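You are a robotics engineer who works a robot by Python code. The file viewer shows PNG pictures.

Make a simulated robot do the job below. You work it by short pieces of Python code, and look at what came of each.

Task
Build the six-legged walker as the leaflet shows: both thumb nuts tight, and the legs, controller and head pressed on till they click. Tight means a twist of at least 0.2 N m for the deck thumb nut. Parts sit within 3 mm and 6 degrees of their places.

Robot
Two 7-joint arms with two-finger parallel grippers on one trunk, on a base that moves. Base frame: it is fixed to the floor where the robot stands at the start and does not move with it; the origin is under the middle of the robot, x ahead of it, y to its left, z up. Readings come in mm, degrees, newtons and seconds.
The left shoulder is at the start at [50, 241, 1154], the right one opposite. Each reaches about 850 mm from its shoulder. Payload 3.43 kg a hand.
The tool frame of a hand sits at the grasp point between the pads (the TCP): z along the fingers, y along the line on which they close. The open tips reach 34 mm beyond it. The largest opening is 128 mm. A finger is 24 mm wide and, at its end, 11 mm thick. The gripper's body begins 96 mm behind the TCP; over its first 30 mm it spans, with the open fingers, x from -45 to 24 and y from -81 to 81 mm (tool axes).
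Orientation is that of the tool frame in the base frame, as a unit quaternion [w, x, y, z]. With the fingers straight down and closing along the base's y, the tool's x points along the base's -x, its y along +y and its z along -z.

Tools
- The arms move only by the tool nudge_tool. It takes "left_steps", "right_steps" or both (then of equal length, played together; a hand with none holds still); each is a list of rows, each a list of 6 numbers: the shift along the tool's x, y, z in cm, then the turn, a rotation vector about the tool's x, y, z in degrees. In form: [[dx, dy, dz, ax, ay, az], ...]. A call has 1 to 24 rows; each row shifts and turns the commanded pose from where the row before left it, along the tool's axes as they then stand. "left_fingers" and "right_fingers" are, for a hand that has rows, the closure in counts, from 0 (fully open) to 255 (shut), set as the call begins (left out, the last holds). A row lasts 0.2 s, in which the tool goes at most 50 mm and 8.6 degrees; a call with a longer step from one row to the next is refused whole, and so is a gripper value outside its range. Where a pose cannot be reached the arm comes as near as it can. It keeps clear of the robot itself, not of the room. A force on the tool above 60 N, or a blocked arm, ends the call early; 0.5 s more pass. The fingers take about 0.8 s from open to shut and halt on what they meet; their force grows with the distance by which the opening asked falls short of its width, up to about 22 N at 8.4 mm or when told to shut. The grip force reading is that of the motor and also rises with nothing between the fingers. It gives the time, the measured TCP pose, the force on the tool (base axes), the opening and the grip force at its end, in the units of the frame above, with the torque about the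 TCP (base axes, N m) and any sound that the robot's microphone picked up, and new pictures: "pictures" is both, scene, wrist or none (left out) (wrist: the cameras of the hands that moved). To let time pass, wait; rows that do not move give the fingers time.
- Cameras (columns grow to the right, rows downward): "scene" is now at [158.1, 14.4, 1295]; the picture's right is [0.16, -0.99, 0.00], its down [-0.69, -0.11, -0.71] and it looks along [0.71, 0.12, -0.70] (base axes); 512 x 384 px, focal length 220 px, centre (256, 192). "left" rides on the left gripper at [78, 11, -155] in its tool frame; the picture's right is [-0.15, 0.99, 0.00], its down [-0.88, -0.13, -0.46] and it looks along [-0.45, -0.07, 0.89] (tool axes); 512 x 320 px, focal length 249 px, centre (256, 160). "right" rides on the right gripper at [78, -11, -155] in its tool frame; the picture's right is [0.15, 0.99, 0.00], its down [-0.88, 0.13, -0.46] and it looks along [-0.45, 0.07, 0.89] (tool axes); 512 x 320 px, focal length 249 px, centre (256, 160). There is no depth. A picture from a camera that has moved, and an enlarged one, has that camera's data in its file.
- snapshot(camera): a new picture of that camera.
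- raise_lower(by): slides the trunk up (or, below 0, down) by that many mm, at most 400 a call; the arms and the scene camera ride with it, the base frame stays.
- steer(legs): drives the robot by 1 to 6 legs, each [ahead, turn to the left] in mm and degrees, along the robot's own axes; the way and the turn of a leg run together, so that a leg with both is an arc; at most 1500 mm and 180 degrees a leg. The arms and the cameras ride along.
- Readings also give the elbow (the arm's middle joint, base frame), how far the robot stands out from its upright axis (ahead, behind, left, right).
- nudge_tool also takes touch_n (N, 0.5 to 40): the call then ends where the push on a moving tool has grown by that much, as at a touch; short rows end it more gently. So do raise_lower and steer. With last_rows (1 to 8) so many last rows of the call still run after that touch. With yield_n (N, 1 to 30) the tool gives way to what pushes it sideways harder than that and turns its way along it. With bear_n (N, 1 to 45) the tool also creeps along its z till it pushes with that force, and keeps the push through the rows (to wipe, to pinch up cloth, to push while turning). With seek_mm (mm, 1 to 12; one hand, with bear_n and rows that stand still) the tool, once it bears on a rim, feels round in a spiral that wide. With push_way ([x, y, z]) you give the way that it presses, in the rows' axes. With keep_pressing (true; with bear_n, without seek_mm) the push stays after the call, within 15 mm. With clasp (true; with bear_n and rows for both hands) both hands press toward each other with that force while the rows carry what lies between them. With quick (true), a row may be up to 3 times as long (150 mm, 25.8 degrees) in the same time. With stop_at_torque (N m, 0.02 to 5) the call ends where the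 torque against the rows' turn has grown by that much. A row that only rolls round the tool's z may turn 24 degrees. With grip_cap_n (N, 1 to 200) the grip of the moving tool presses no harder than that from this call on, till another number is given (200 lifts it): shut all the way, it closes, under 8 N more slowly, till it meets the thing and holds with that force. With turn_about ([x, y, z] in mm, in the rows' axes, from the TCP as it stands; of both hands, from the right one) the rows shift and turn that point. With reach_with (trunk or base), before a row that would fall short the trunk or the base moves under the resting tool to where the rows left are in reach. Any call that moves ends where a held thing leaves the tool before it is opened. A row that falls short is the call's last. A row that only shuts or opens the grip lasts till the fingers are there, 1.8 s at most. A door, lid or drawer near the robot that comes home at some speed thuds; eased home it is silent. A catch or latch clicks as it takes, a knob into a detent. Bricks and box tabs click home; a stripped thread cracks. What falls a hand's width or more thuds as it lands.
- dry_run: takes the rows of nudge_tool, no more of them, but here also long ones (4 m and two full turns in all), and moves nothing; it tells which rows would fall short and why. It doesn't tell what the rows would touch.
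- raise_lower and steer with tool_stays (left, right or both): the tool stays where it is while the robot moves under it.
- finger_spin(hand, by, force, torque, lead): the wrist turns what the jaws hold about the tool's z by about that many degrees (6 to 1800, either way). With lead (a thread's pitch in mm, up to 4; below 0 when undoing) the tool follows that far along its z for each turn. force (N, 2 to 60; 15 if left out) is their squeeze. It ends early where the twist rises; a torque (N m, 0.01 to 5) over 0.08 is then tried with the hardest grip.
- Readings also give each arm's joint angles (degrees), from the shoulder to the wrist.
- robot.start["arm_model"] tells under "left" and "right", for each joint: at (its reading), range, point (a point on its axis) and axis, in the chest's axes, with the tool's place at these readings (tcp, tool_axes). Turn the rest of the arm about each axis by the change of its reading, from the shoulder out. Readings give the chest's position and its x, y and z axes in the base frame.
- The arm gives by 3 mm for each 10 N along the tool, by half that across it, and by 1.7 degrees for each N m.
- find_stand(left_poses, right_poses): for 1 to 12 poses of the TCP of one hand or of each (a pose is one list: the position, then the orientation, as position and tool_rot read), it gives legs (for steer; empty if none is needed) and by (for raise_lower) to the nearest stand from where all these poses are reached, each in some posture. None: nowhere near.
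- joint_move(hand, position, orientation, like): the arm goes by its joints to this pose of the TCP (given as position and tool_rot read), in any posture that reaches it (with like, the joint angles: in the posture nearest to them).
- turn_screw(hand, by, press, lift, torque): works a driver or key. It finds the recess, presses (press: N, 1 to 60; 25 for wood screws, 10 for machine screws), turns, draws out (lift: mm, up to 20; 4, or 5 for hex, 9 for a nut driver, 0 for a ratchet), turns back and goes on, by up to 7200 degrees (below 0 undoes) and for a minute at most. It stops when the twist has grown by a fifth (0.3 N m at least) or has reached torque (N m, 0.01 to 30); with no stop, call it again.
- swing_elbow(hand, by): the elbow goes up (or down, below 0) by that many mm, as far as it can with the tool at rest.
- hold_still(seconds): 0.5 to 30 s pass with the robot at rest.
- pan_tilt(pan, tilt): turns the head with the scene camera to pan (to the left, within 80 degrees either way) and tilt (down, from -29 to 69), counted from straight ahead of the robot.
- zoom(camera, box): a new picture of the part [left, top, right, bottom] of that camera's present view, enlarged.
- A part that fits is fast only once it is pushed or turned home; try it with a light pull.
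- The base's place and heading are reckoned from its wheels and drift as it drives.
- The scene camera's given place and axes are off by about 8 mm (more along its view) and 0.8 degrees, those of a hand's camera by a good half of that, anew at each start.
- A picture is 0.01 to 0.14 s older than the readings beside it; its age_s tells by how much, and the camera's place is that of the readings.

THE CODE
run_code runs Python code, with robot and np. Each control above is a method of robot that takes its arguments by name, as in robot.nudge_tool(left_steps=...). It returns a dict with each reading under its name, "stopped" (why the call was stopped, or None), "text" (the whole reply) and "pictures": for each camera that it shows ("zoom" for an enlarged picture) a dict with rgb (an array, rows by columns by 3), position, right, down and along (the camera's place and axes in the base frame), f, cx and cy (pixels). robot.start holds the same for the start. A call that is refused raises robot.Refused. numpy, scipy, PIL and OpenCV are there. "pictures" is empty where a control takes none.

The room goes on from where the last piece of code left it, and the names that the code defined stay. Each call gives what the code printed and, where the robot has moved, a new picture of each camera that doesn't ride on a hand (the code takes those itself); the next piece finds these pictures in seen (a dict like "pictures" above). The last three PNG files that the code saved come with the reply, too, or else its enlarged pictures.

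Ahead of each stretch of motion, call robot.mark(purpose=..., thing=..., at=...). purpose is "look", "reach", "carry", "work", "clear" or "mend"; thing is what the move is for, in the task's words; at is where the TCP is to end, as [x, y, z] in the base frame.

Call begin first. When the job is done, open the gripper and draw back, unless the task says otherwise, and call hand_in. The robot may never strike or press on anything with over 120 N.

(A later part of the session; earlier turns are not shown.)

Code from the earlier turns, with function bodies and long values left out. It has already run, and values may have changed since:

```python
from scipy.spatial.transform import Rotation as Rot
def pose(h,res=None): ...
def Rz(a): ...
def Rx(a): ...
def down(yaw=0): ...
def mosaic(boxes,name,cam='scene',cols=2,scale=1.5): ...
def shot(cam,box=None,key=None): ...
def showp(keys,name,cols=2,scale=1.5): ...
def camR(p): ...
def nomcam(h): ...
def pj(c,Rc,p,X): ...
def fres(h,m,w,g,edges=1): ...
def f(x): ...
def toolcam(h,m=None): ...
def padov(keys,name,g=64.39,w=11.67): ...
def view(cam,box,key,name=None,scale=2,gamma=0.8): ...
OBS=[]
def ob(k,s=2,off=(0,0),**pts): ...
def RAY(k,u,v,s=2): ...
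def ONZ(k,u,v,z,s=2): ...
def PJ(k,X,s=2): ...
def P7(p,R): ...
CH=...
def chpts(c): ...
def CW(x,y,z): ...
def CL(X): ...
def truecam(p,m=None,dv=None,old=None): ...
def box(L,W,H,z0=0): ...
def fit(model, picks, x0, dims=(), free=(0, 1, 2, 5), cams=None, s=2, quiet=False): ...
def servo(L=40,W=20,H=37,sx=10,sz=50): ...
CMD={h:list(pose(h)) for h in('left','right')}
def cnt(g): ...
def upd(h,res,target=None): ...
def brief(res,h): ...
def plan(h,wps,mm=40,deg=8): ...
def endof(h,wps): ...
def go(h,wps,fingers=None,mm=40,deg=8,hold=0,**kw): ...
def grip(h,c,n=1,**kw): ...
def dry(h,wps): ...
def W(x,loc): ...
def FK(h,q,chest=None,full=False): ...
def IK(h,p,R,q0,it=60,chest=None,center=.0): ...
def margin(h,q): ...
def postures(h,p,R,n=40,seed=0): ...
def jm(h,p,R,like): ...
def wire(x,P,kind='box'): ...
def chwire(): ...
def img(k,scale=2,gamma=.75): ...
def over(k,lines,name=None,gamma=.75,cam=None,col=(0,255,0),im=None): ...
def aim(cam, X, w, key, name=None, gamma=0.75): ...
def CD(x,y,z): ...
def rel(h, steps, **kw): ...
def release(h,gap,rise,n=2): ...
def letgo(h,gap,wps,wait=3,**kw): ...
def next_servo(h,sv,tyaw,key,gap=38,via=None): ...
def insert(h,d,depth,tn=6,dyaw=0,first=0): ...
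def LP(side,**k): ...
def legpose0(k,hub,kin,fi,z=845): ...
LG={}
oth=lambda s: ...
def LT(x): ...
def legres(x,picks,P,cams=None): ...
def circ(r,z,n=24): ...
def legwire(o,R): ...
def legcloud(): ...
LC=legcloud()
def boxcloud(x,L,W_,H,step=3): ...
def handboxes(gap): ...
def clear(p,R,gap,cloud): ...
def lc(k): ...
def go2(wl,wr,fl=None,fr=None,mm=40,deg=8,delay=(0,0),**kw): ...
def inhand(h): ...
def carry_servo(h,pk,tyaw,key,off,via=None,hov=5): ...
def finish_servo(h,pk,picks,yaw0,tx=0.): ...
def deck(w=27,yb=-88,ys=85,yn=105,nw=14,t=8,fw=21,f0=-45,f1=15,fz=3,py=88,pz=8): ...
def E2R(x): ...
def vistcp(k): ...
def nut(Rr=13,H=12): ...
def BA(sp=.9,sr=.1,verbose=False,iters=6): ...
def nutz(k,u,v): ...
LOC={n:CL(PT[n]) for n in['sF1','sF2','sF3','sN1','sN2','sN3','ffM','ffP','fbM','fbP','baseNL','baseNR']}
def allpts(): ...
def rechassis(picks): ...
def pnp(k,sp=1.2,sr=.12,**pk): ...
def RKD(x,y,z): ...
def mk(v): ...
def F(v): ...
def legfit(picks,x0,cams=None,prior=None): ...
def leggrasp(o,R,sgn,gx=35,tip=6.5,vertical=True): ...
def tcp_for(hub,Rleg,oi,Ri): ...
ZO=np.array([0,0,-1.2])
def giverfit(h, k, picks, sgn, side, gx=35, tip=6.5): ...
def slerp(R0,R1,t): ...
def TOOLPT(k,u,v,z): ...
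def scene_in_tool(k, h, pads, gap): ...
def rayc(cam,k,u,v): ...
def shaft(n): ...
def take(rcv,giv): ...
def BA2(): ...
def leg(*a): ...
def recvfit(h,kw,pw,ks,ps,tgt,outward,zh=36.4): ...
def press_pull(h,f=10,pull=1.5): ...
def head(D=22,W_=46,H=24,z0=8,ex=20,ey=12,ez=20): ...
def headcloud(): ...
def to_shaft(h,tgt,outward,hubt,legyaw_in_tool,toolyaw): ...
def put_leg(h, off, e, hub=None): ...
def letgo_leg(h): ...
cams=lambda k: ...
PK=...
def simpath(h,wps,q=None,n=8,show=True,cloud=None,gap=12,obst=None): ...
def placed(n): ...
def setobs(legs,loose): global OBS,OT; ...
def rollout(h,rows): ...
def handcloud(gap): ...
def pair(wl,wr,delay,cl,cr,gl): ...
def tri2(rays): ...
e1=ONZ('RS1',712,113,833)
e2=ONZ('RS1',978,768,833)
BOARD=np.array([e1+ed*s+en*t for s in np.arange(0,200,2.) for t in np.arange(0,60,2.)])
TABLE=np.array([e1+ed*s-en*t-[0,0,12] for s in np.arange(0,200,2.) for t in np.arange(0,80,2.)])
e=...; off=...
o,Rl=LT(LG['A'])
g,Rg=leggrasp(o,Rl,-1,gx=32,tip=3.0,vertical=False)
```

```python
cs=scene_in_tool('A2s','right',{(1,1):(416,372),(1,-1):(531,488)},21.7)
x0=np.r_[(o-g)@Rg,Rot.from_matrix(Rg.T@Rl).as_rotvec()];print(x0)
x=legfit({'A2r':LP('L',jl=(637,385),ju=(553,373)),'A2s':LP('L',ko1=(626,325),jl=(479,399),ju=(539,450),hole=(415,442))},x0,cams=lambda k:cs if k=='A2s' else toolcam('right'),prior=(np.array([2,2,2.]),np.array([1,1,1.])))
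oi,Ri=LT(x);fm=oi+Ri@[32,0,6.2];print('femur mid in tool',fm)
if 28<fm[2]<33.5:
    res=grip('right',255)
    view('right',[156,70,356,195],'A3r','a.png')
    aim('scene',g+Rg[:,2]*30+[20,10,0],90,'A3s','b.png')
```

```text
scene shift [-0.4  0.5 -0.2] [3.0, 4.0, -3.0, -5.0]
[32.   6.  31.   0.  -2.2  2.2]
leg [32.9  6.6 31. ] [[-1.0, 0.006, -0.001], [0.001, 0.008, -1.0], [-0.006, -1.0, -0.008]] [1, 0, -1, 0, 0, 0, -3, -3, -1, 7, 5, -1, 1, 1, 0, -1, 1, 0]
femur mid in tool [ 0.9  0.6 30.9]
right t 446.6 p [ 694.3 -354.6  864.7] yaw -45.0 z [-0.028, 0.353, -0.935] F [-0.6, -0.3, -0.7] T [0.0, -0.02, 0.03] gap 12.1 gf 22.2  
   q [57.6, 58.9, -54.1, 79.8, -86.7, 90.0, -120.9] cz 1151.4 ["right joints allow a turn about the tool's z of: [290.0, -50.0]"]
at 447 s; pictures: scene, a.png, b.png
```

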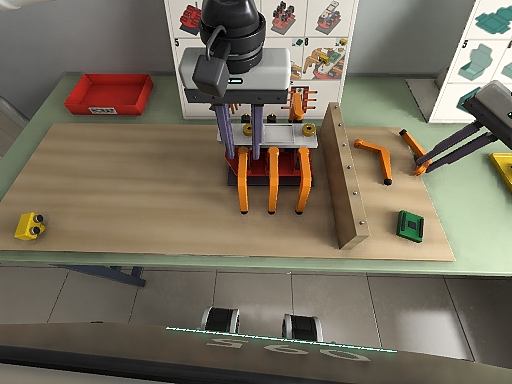

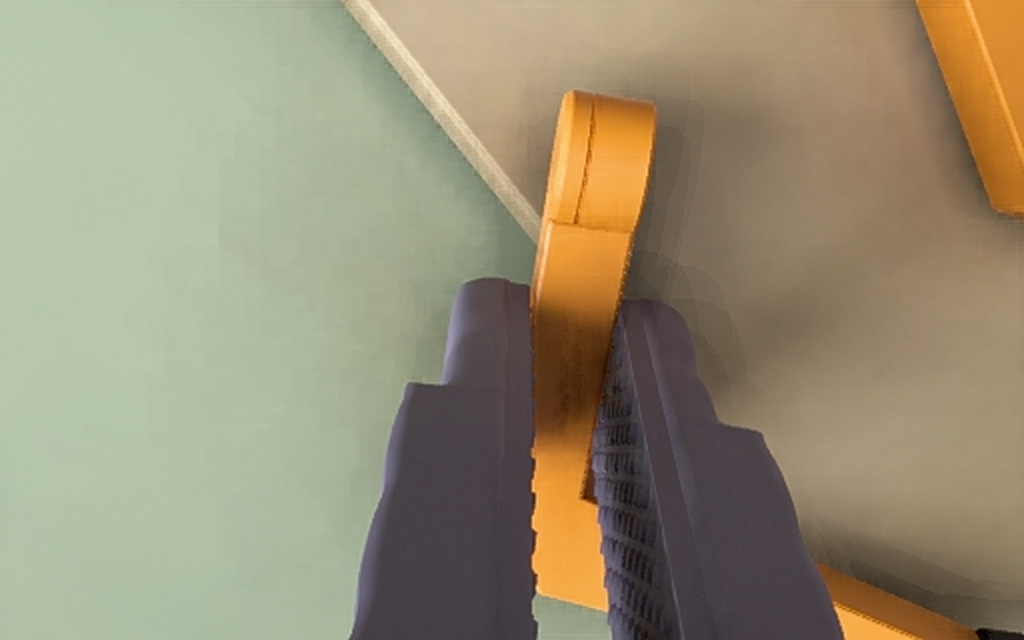

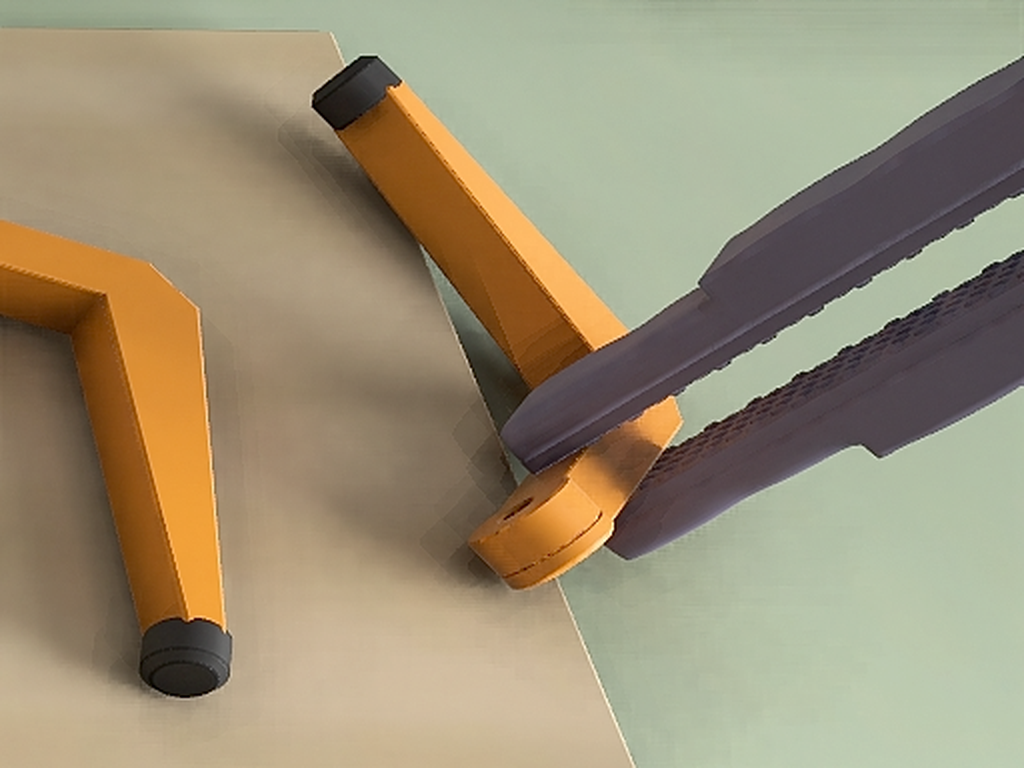

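```python
oi,Ri=giverfit('right','A3r',LP('L',jl=(632,233),ju=(549,220),kin=(581,498),ko2=(537,593)),-1,'L',gx=32.9,tip=3.1)
print(oi,Ri);LCt=LC@Ri.T+oi
HUB=np.array([600,-30,1040.]);hp_,hR=tcp_for(HUB,Rz(180),oi,Ri);print(hp_,hR)
setobs(['N3','N2','N1','F3'],'C')
p,R=CMD['right'];pl,Rl_=CMD['left']
wr=[(p+[0,-3,25],R,13),(p+[-15,10,110],Rx(28)@down(-70)),(np.array([620,-230,1045.]),Rx(60)@down(-140)),(np.array([575,-130,1046.]),Rx(85)@down(-175)),(hp_,hR)]
simpath('right',wr,cloud=LCt,obst=OBS);dry('right',wr)
wl=[(pl+[0,0,35],Rl_,20),(np.array([610,30,1100.]),down(1)),(HUB+[0,0,80],down(0),30)]
simpath('left',wl);dry('left',wl)
nl,nr=len(plan('left',wl)),len(plan('right',wr));dl=(nr-nl-2,0);print(nl,nr);pair(wl,wr,dl,None,LCt,34)
```

```text
giver [-0.3 -0.2 -0.   0.3] [0, 0, -2, 0, 0, -1, 3, 1, 0, -1, 0, 0]
[32.6  6.  30.9] [[-1. -0.  0.]
 [-0.  0. -1.]
 [ 0. -1.  0.]]
[ 567.5  -61.  1046. ] [[ 1.  0. -0.]
 [ 0. -0.  1.]
 [ 0. -1.  0.]]
right [78.0, 63.0, -81.0, 80.0, -75.0, 83.0, -122.0] err 0.0 elbow [408.0, -507.0, 1124.0] margin 32 hand clr 58.5 load clr 52.2
right [89.0, 68.0, -83.0, 84.0, -64.0, 87.0, -93.0] err 0.0 elbow [387.0, -520.0, 1153.0] margin 28 hand clr 66.2 load clr 59.9
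right [78.0, 77.0, -75.0, 102.0, -35.0, 72.0, -24.0] err 0.0 elbow [339.0, -539.0, 1141.0] margin 42 hand clr 114.2 load clr 87.9
right [53.0, 76.0, -65.0, 116.0, -14.0, 51.0, -9.0] err 0.0 elbow [331.0, -537.0, 1104.0] margin 28 hand clr 95.0 load clr 23.3
right [46.0, 65.0, -60.0, 120.0, -19.0, 40.0, -2.0] err 0.0 elbow [362.0, -515.0, 1059.0] margin 24 hand clr 49.8 load clr 30.5
every row is in reach
left [107.0, 23.0, -96.0, 101.0, 105.0, -88.0, 80.0] err 0.0 elbow [532.0, 345.0, 1237.0] margin 27 hand clr 1000000000.0 load clr 1000000000.0
left [119.0, 17.0, -92.0, 91.0, 118.0, -95.0, 76.0] err 0.0 elbow [516.0, 313.0, 1298.0] margin 20 hand clr 1000000000.0 load clr 1000000000.0
left [120.0, 6.0, -90.0, 82.0, 119.0, -97.0, 78.0] err 0.0 elbow [520.0, 256.0, 1309.0] margin 18 hand clr 1000000000.0 load clr 1000000000.0
every row is in reach
8 24
24 rows; hand-hand [290, 290, 285, 284, 284, 286, 272, 258, 243, 229, 216, 203, 191, 180, 172, 165, 154, 155, 138, 104, 72, 43, 24, 22]
at 447 s; pictures: scene
```

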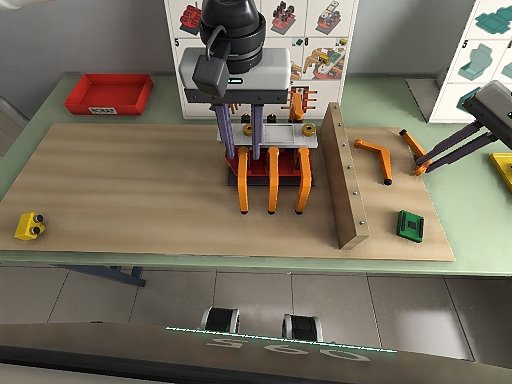

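```python
robot.mark(purpose='carry',thing='leg',at=hp_.tolist())
res=go2(wl,wr,delay=(nr-nl,0))
view('left',[156,30,356,155],'HA1','a.png')
aim('scene',HUB+[-20,0,10],130,'HA1s','b.png')
view('right',[106,40,406,227.5],'HA1r','c.png')
```

```text
err [-1.3  0.6 -2. ] [0.23, -0.11, 0.11]
left t 451.9 p [ 598.7  -29.4 1118. ] yaw 0.1 z [0.002, 0.004, -1.0] F [-0.3, -0.2, -0.3] T [0.01, -0.01, 0.0] gap 34.0 gf 0.0  
   q [114.7, 6.0, -82.8, 82.7, 113.5, -102.2, 80.8] cz 1152.3 ["left joints allow a turn about the tool's z of: [250.0, -120.0]", "right joints allow a turn about the tool's z of: [220.0, -210.0]"]
   err [-1.9  0.6  2. ] [0.32, 0.08, 0.13]
right t 451.9 p [ 565.6  -60.4 1048. ] yaw 14.2 z [-0.007, 1.0, 0.006] F [0.1, -0.4, -1.0] T [0.02, 0.01, 0.01] gap 12.1 gf 22.2  
   q [41.8, 64.6, -55.2, 120.7, -21.8, 40.5, 0.9] cz 1152.3 ["left joints allow a turn about the tool's z of: [250.0, -120.0]", "right joints allow a turn about the tool's z of: [220.0, -210.0]"]
at 452 s; pictures: scene, a.png, b.png, c.png
```

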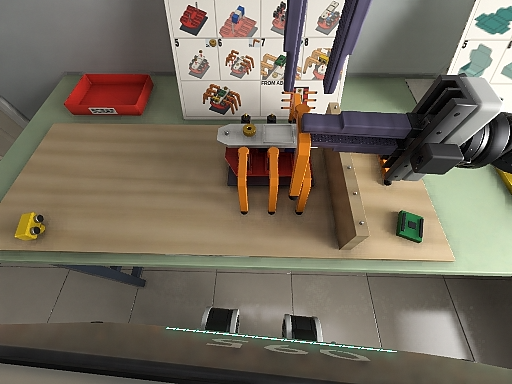

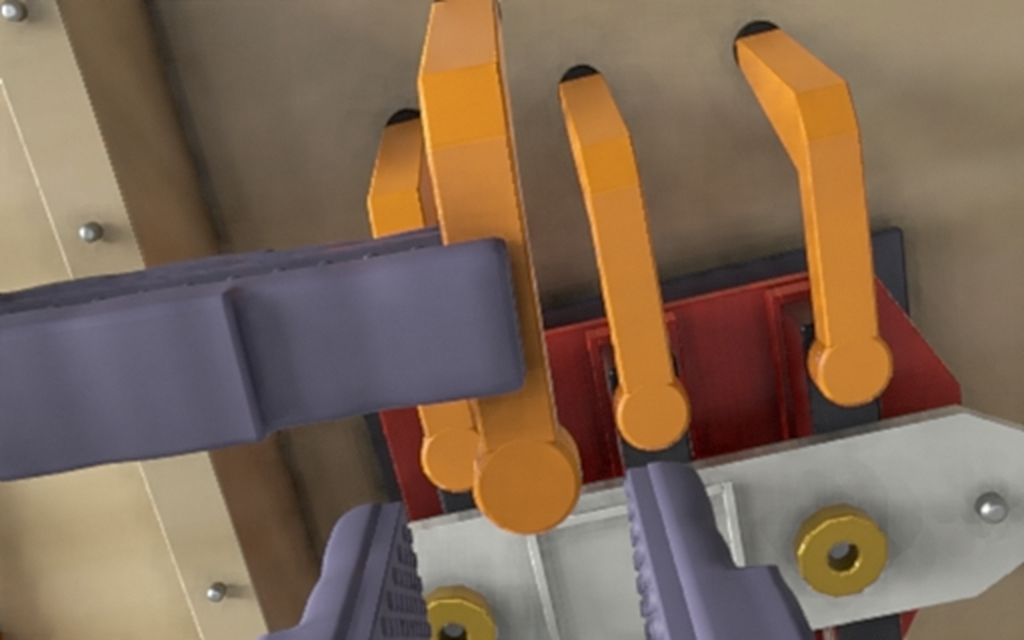

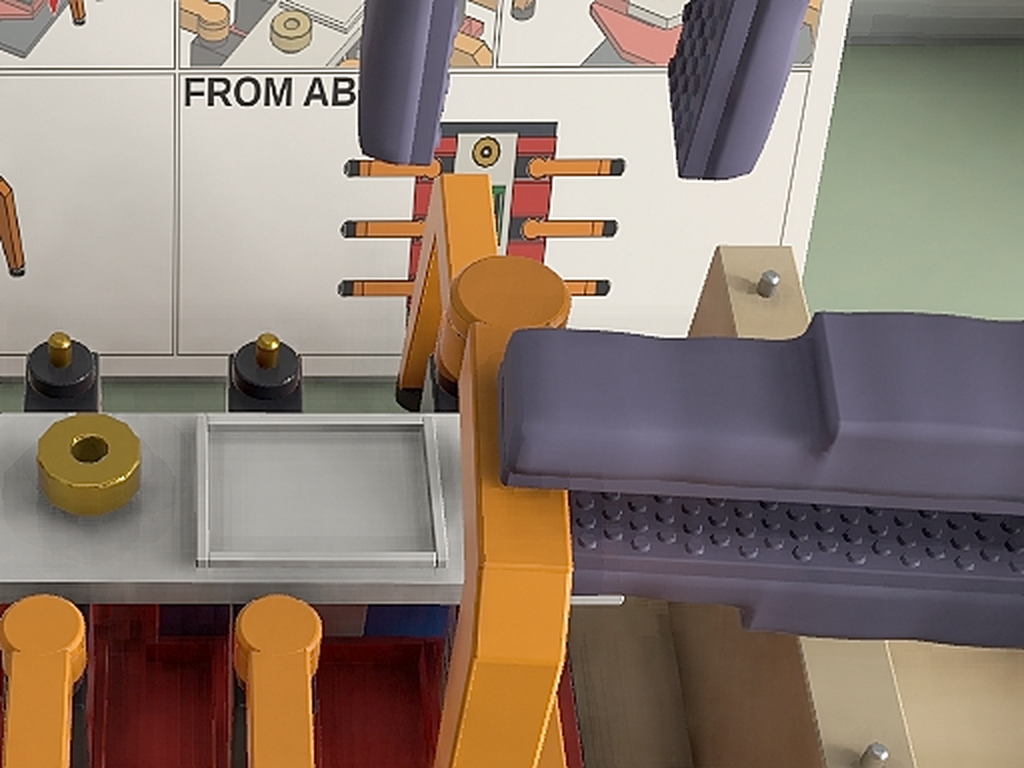

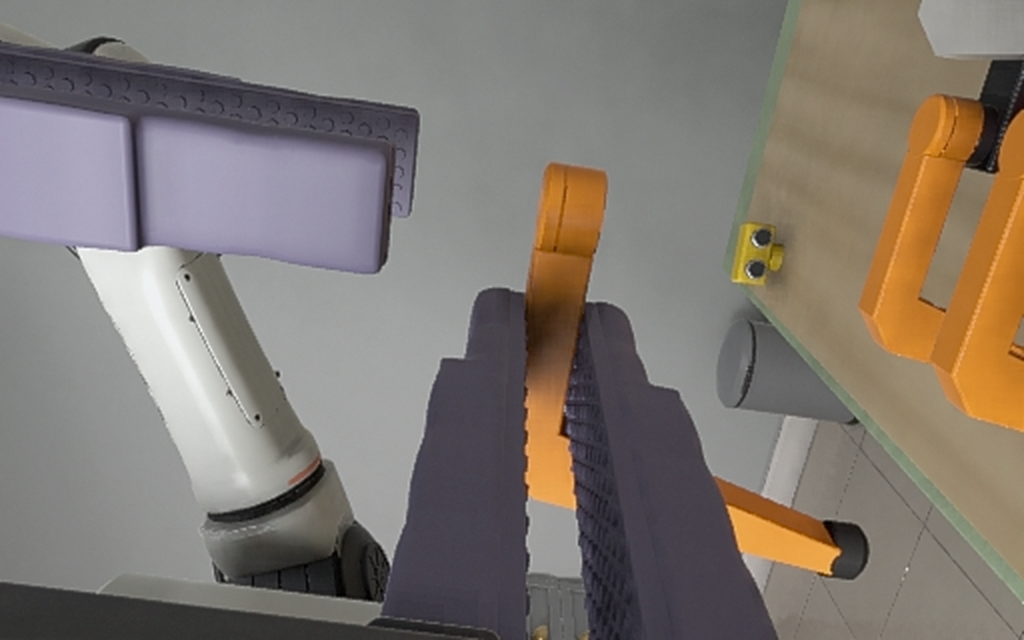

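```python
cs=scene_in_tool('HA1s','left',{(1,1):(429,165),(1,-1):(687,177)},34)
cams=lambda k:cs if k=='HA1s' else toolcam('left')
X=tri2([rayc(cs,'HA1s',511,293),rayc(toolcam('left'),'HA1',526,488)])
x=legfit({'HA1':dict(hc=(526,488),ko1L=(427,151),ko1R=(506,138),ko2L=(421,77),ko2R=(497,62)),'HA1s':dict(hc=(511,293),ko1R=(482,564),ko1L=(571,568),ko2R=(475,657),ko2L=(559,662))},np.r_[X+[0,0,12.4],Rot.from_matrix(Rx(180)).as_rotvec()],cams=cams,prior=(np.array([2,2,2.]),np.array([2,2,5.])))
ee=Rot.from_matrix(Rx(180).T@LT(x)[1]).as_euler('xyz',degrees=True);print(ee)
hbv=(x[:3]+X+[0,0,12.4])/2
p,R=CMD['left'];tg=p+R@(hbv-[0,0,36]);print(tg)
if np.abs(ee).max()<2 and np.abs(hbv[:2]).max()<5 and 75<hbv[2]<84:
    robot.mark(purpose='reach',thing='leg',at=tg.tolist())
    res=go('left',[(tg+[0,0,25],R,20),(tg,R,13)])
    view('left',[156,60,356,185],'HA2','a.png')
    aim('scene',HUB+[-10,0,0],100,'HA2s','b.png')
    view('right',[156,50,356,175],'HA2r','c.png')
```

```text
scene shift [-1.1  1.3  0.6] [8.0, -0.0, -9.0, -0.0]
pt [ 0.2  0.6 65.3] [0.2 0.2]
leg [ 0.5  0.9 77.5] [[1.0, -0.016, -0.008], [-0.015, -1.0, 0.018], [-0.008, -0.018, -1.0]] [1, -1, 1, 0, 3, -2, -1, 1, 2, 1, 1, 0, 0, -1, 2, 1, -1, 0, 4, 1, 0, 0, 0, -1, 0, 0]
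[-1.  -0.4  0.9]
[ 599.   -28.8 1077.4]
   err [-0.1 -0.3  0.1] [-0.0, -0.06, 0.05]
left t 453.0 p [ 598.9  -29.1 1077.5] yaw 0.1 z [0.002, 0.002, -1.0] F [-0.7, 0.4, -0.2] T [0.02, 0.01, -0.03] gap 34.0 gf 0.1  
   q [111.4, 7.4, -85.9, 87.6, 110.9, -97.5, 82.4] cz 1152.2 ["left joints allow a turn about the tool's z of: [250.0, -120.0]"]
at 453 s; pictures: scene, a.png, b.png, c.png
```

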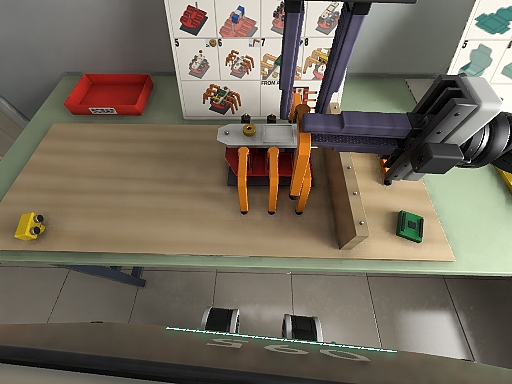

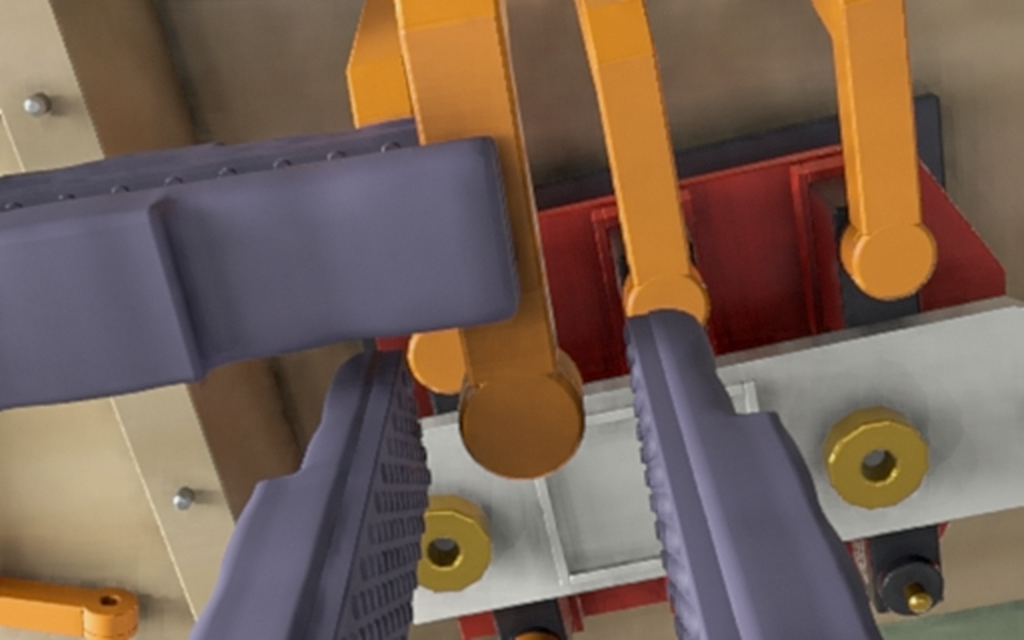

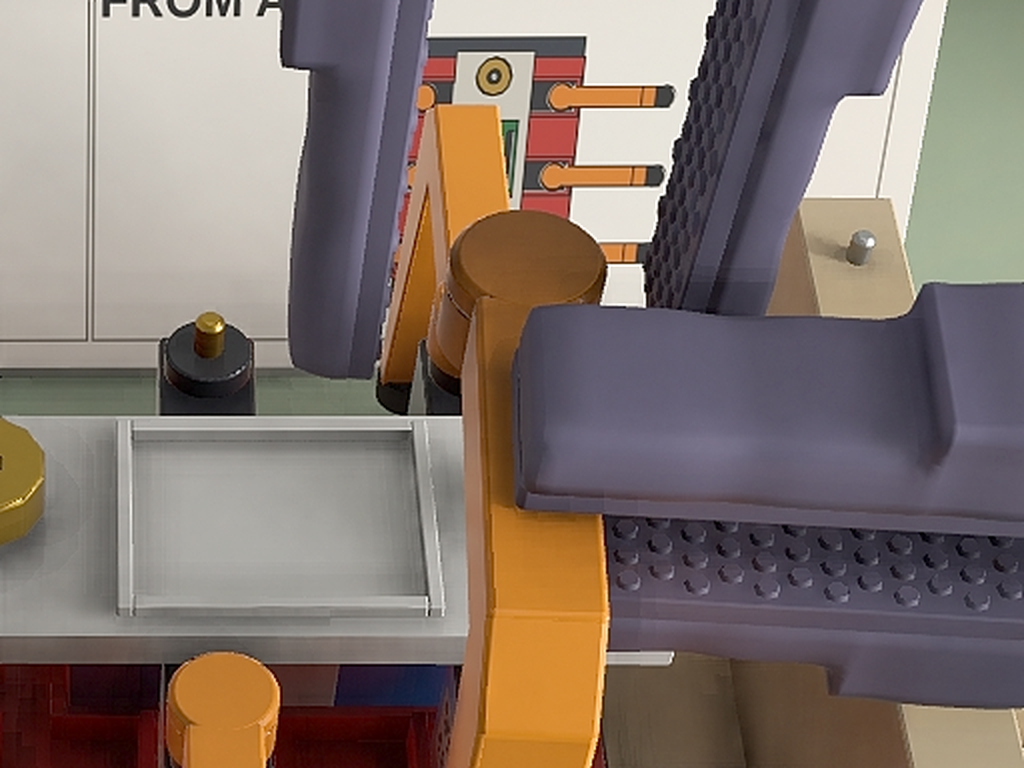

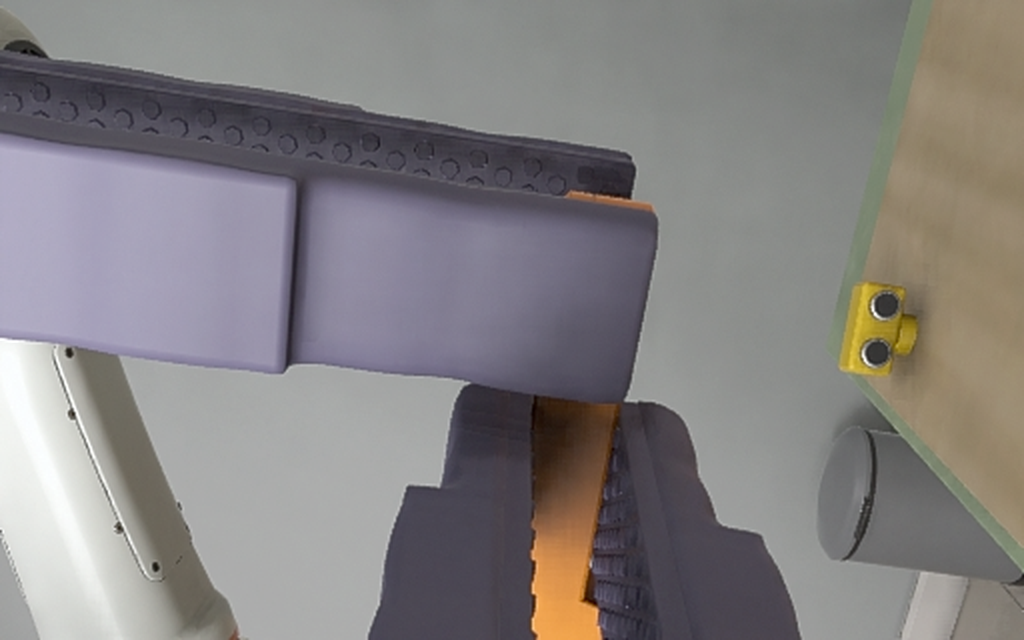

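```python
cs=scene_in_tool('HA2s','left',{(1,1):(370,379)},34)
X=tri2([rayc(cs,'HA2s',529,258),rayc(toolcam('left'),'HA2',522,425)]);print(TOOLPT('HA2',522,425,23.6))
if abs(X[1])<1.5 and abs(X[0])<2.5 and 21<X[2]<26:
    robot.mark(purpose='reach',thing='leg',at=CMD['left'][0].tolist())
    res=take('left','right')
    view('left',[156,30,356,155],'HA3','a.png')
    aim('scene',HUB+[-20,0,0],110,'HA3s','b.png')
```

```text
scene shift [-0.6 -0.3 -0.7] [0.0, -1.0]
pt [ 0.3 -1.  23.4] [0.3 0.3]
[ 0.2 -0.7 23.6]
left t 453.7 p [ 598.7  -29.3 1077.3] yaw 0.1 z [0.004, 0.0, -1.0] F [0.5, -0.7, 0.8] T [-0.07, 0.05, 0.02] gap 19.3 gf 22.0  
   q [111.4, 7.5, -85.8, 87.7, 110.9, -97.4, 82.4] cz 1152.2 ["left joints allow a turn about the tool's z of: [250.0, -120.0]"]
right t 454.5 p [ 565.9  -60.3 1047.8] yaw -13.8 z [-0.007, 1.0, 0.006] F [0.9, -0.6, -0.3] T [0.01, -0.03, -0.04] gap 25.8 gf 0.0  
   q [41.8, 64.5, -55.2, 120.5, -21.8, 40.6, 0.9] cz 1152.2 ["right joints allow a turn about the tool's z of: [220.0, -210.0]"]
at 455 s; pictures: scene, a.png, b.png
```

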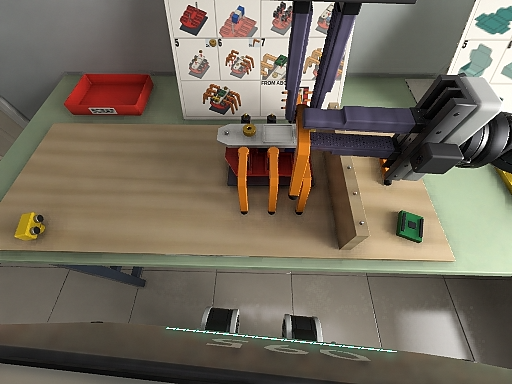

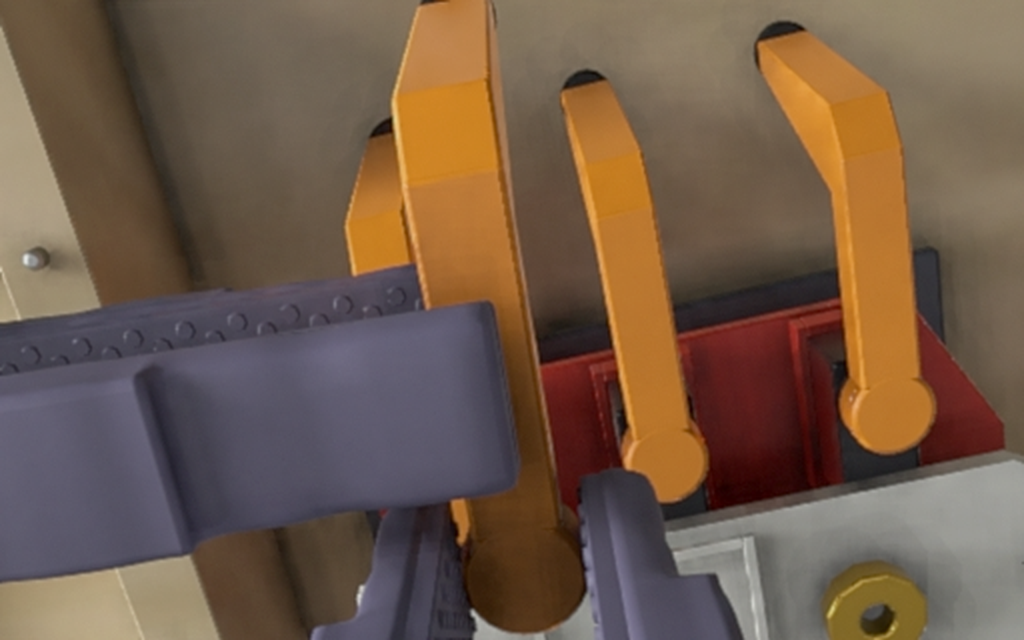

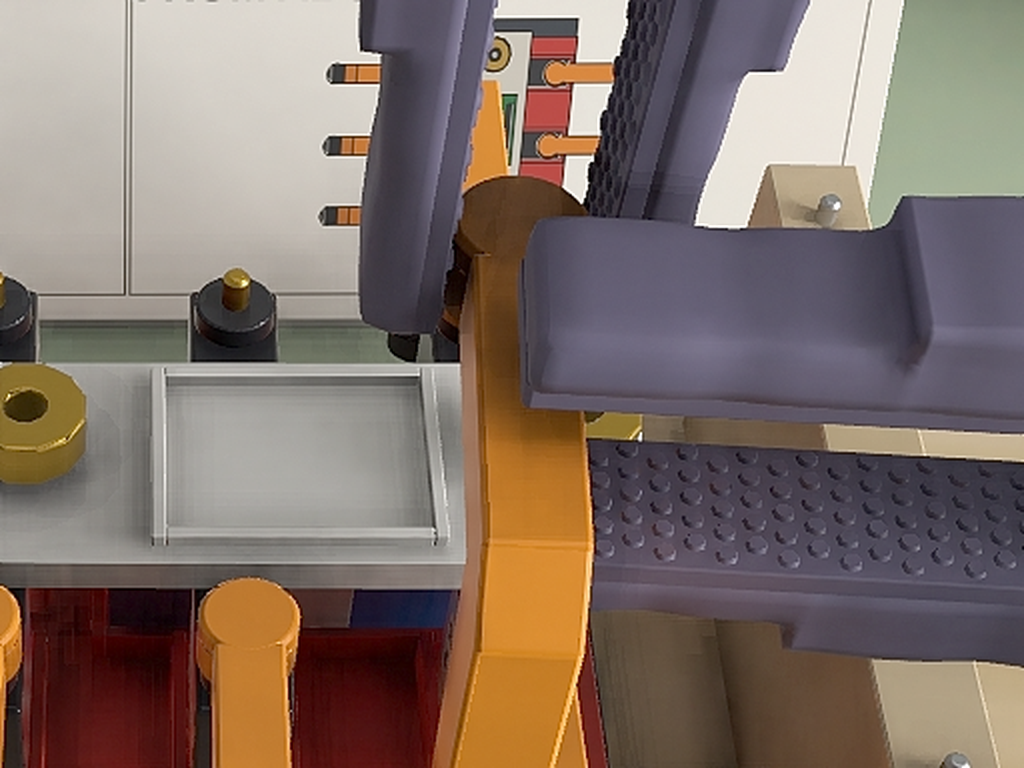

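```python
cs=scene_in_tool('HA3s','left',{(1,1):(432,333)},19.3)
x=legfit({'HA3':dict(hc=(526,579),ko1L=(403,187),ko1R=(500,171),ko2L=(394,97),ko2R=(489,78)),'HA3s':dict(ko1R=(486,542),ko1L=(591,548),ko2R=(478,651),ko2L=(579,658))},np.r_[0.3,0,35.8,Rot.from_matrix(Rx(180)).as_rotvec()],cams=lambda k:cs if k=='HA3s' else toolcam('left'),prior=(np.array([2,2,1.]),np.array([2,2,5.])))
oi,Ri=LT(x);ee=Rot.from_matrix(Rx(180).T@Ri).as_euler('xyz',degrees=True);print(ee)
tR=down(CH['yaw']-180-ee[2]);tp=shaft('F2')+[0,0,9]-tR@oi+ZO;print(tp,tR@Ri[:,0])
o,Rl=LT(LG['C']);g,Rg=leggrasp(o,Rl,1,gx=33,tip=4.5,vertical=False);hov=g-Rg[:,2]*55
pr,Rr=CMD['right'];pl,Rl_=CMD['left']
wr=[(pr+[0,-35,0],Rr,20),(np.array([640,-190,1035.]),Rx(50)@down(-150)),(hov+[-10,0,55],Rg),(hov,Rg,25)]
wl=[(pl+[0,28,0],Rl_,15),(np.array([660,25,1085.]),down(-90)),(tp+[-8,3,100],down(-168)),(tp+[0,0,70],tR),(tp,tR,20)]
setobs(['N3','N2','N1','F3'],'C');LCt=LC@Ri.T+oi
q=simpath('right',wr,obst=OBS,gap=28);simpath('left',wl,cloud=LCt,obst=OBS,gap=19);dry('right',wr+[(g,Rg)]);dry('left',wl)
pair(wl,wr,(0,0),LCt,None,19)
oc=(o-g)@Rg;Rc=Rg.T@Rl
for dyaw in(0,-15):
  for hx in(560,585):
    h2,R2=tcp_for(np.array([hx,-30,1040.]),Rz(dyaw),oc,Rc);print(h2)
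    dry('right',wr+[(g,Rg),(g+[0,0,130],Rg),(np.array([660,-200,1045.]),Rx(45)@down(-55)),(h2,R2)])
```

```text
scene shift [-0.5 -0.3 -0.6] [0.0, -1.0]
leg [ 0.   0.3 36.3] [[1.0, -0.026, -0.002], [-0.026, -0.999, 0.031], [-0.003, -0.031, -1.0]] [0, 0, -2, -1, -2, -3, -3, 1, -2, 2, -3, -1, -2, -1, -5, 0, -1, -1, 0, 0, 1, -2, 0, 1]
[-1.8 -0.1  1.5]
[724.   10.7 976. ] [1.  0.1 0. ]
right [37.0, 69.0, -50.0, 118.0, -19.0, 47.0, -2.0] err 0.0 elbow [338.0, -524.0, 1060.0] margin 26 hand clr 50.8 load clr 1000000000.0
right [71.0, 66.0, -60.0, 103.0, -54.0, 75.0, 3.0] err 0.0 elbow [387.0, -518.0, 1118.0] margin 40 hand clr 80.3 load clr 1000000000.0
right [103.0, 43.0, -99.0, 86.0, -79.0, 89.0, -32.0] err 0.0 elbow [486.0, -437.0, 1206.0] margin 26 hand clr 73.6 load clr 1000000000.0
right [96.0, 42.0, -97.0, 84.0, -84.0, 85.0, -33.0] err 0.0 elbow [494.0, -434.0, 1175.0] margin 30 hand clr 44.4 load clr 1000000000.0
left [116.0, 13.0, -92.0, 92.0, 116.0, -93.0, 80.0] err 0.0 elbow [526.0, 289.0, 1289.0] margin 22 hand clr 106.4 load clr 35.7
left [115.0, 13.0, -93.0, 80.0, 113.0, -96.0, -22.0] err 0.0 elbow [530.0, 293.0, 1280.0] margin 19 hand clr 104.5 load clr 20.2
left [110.0, 6.0, -93.0, 63.0, 108.0, -99.0, -110.0] err 0.0 elbow [542.0, 254.0, 1261.0] margin 16 hand clr 100.2 load clr 18.7
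left [107.0, 6.0, -93.0, 63.0, 105.0, -97.0, -120.0] err 0.0 elbow [549.0, 252.0, 1242.0] margin 18 hand clr 71.3 load clr 38.5
left [99.0, 7.0, -93.0, 68.0, 99.0, -92.0, -117.0] err 0.0 elbow [557.0, 261.0, 1201.0] margin 23 hand clr 13.2 load clr 16.5
every row is in reach
every row is in reach
30 rows; hand-hand [12, 38, 53, 66, 78, 91, 105, 121, 139, 149, 158, 166, 164, 146, 125, 105, 86, 79, 79, 85, 83, 83, 84, 85, 76, 69, 65, 64, 61, 60]
[ 593.   -59.5 1046. ]
every row is in reach
[ 618.   -59.5 1046. ]
every row is in reach
[ 584.2  -67.  1046. ]
every row is in reach
[ 609.2  -67.  1046. ]
every row is in reach
at 455 s; pictures: scene
```

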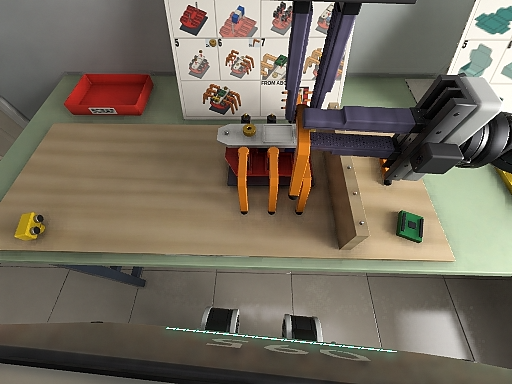

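```python
robot.mark(purpose='carry',thing='leg',at=tp.tolist())
res=go2(wl,wr)
view('left',[96,20,416,220],'F2lw','a.png')
aim('scene',CW(25,0,40),110,'F2ls','b.png')
view('right',[106,40,406,227.5],'C1r','c.png')
```

```text
err [ 1.3 -1.2 -0.9] [0.23, 0.12, -0.3]
left t 461.4 p [725.3   9.5 975.1] yaw -177.6 z [-0.002, 0.004, -1.0] F [-0.3, -1.5, -0.7] T [0.02, 0.01, 0.03] gap 19.3 gf 21.8  
   q [95.5, 7.0, -87.2, 67.3, 93.6, -95.4, -117.1] cz 1151.8 ["left joints allow a turn about the tool's z of: [50.0, -290.0]", "right joints allow a turn about the tool's z of: [200.0, -140.0]"]
   err [ 0.5 -0.6  1.2] [0.32, -0.06, 0.09]
right t 461.4 p [ 732.4 -237.   926.1] yaw -105.6 z [0.008, 0.056, -0.998] F [-0.3, -0.3, 0.8] T [0.01, 0.0, 0.01] gap 25.8 gf 0.0  
   q [79.7, 41.3, -72.6, 84.6, -96.6, 97.3, -32.4] cz 1151.8 ["left joints allow a turn about the tool's z of: [50.0, -290.0]", "right joints allow a turn about the tool's z of: [200.0, -140.0]"]
at 461 s; pictures: scene, a.png, b.png, c.png
```

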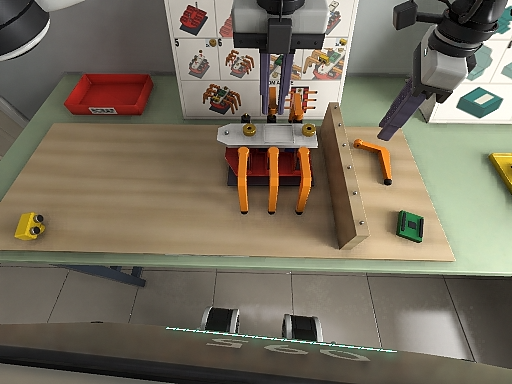

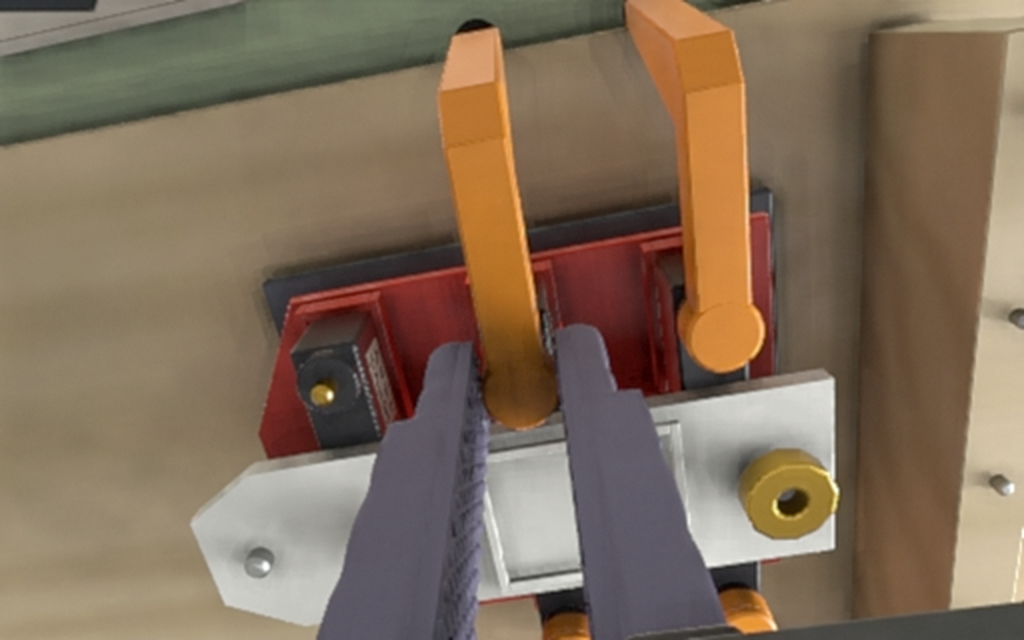

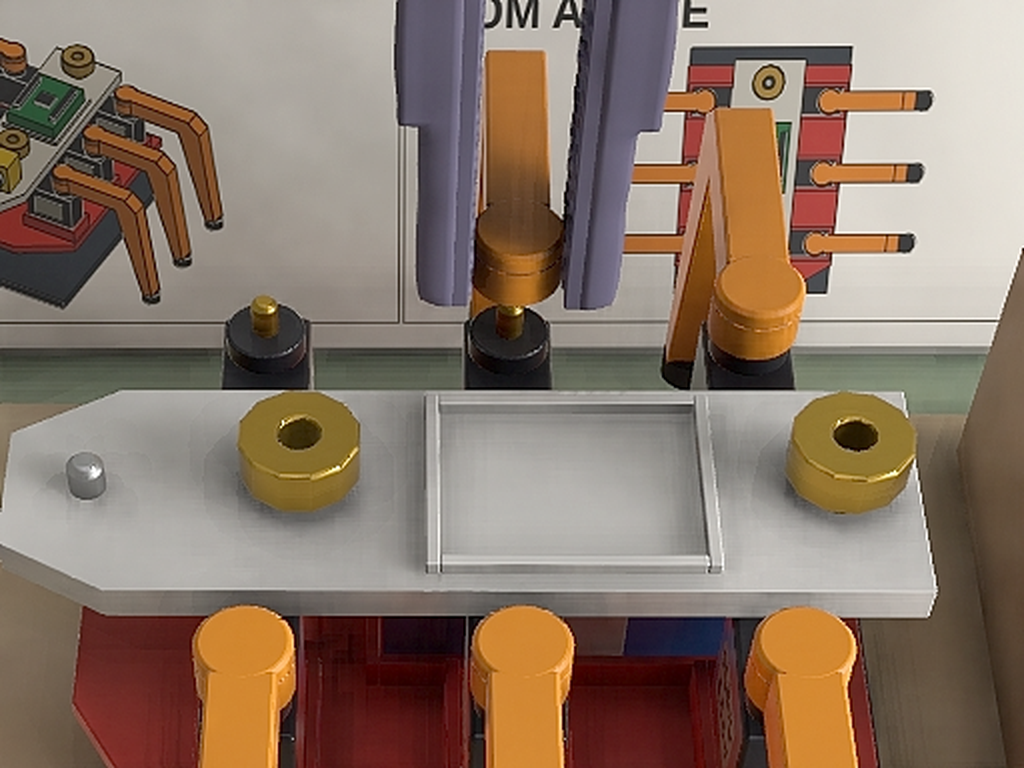

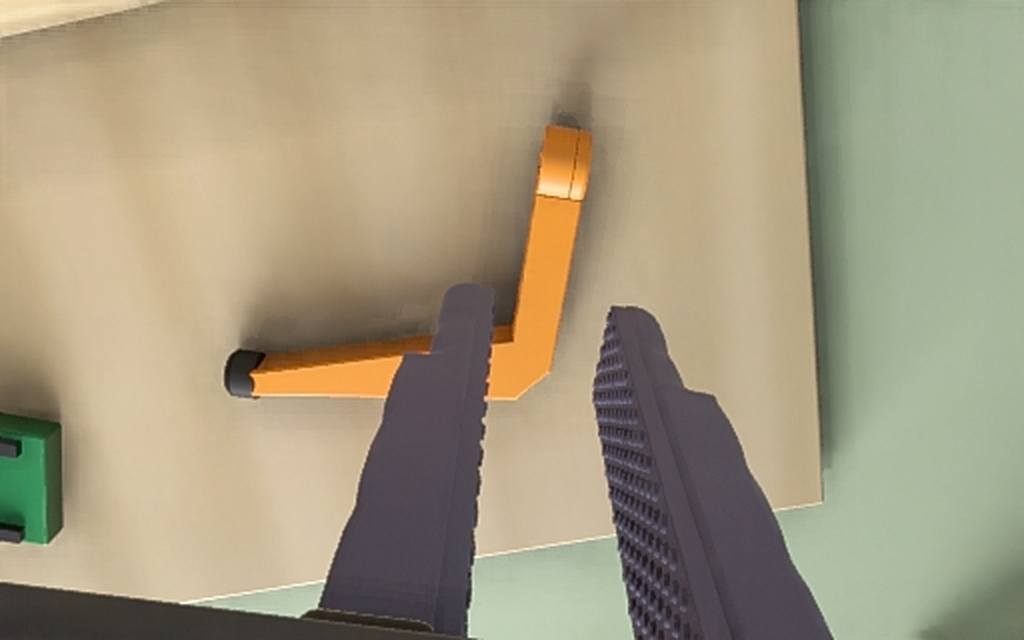

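```python
for n in('F3','N1'):LOC['h'+n]=np.array(LOC['s'+n])+[0,0,5.1]
pnp('F2lw',sF1=(322,395),n2=(792,502),hp=(258,565),fbP=(680,422),hF3=(725,338),pFR=(768,212),pFL=(290,297))
pnp('F2ls',sF1=(264,303),n1=(300,432),n2=(856,434),hp=(86,464),ffP=(426,394),ffM=(427,565),fbP=(707,395),fbM=(723,566),hN1=(243,643),hN2=(523,643),hN3=(805,644),hF3=(761,287))
off,e=recvfit('left','F2lw',dict(ko1L=(446,149),ko1R=(506,138),ko2L=(440,92),ko2R=(497,81),hc=(522,397)),'F2ls',dict(hc=(520,232),ko1L=(487,51),ko1R=(545,52)),'F2',0,zh=36.3)
o=CW(*(LOC['sF2']+off));Rl=Rz(CH['yaw'])@Rot.from_euler('xyz',e,degrees=True).as_matrix()
sh=[circ(2.7,z)+shaft(n) for z in(0,-7) for n in('F1','F2')]+legwire(shaft('F3')-[0,0,7.2],Rz(CH['yaw']))
over('F2ls',legwire(o,Rl)+sh,'a.png');over('F2lw',legwire(o,Rl)+sh,'b.png')
print('kinematic',CL(pose('left')[0]+pose('left')[1]@oi-ZO)-LOC['sF2'])
PK['C'].update({'C1r':LP('R',kin=(513,340),ko1=(550,372),ko2=(516,398),jl=(537,195),ju=(582,201),fi=(253,372),fo=(252,395))})
LG['C']=legfit(PK['C'],LG['C']);over('C1r',legwire(*LT(LG['C'])),'c.png')
```

```text
F2lw dv [0.33, 0.65, 0.39, 0.09, 0.06, 0.06] res [0, -1, -1, -1, -2, 4, 0, -2, 1, -4, 0, 2, 1, 4]
F2ls dv [-0.64, 0.16, 0.47, 0.04, 0.03, -0.04] res [0, 0, -1, 2, -1, 1, -1, -4, 0, 1, -1, 3, 0, 1, 2, 1, -1, -1, 0, 0, 1, -2, 1, -1]
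leg [723.    9.6 939.7] [[0.998, 0.063, 0.012], [-0.063, 0.998, -0.0], [-0.012, -0.001, 1.0]] [-1, 0, 1, 0, -2, 1, 2, 1, 0, -2, 0, 0, 0, 1, 0, 0, 0, 0, 1, 0, -1, 0]
hub-shaft [-1.03, -0.81, 7.74] roll pitch yaw [-0.  -0.7 -0.6] hub in tool [ 0.1  0.2 35.6]
kinematic [ 1.2 -1.2  8.1]
leg [ 735.6 -198.9  842.2] [[-0.274, -0.961, -0.049], [0.002, 0.05, -0.999], [0.962, -0.274, -0.011]] [2, 0, 3, 1, 2, 0, -1, -1, 1, -1, -1, -3, 0, 0, -1, -1, 3, 2, -3, -5, 1, -4, 0, 1, 0, 1, 0, 1, -2, -4, -1, -1, -2, -1, -2, 1, 2, 1, 1, 2, 0, 1, -1, -2, -1, -1, -1, -2, 3, 1, 0, -1, -1, -1, 0, 0, -1, -2, -1, -1, 2, 0, 3, -1]
at 461 s; pictures: a.png, b.png, c.png
```

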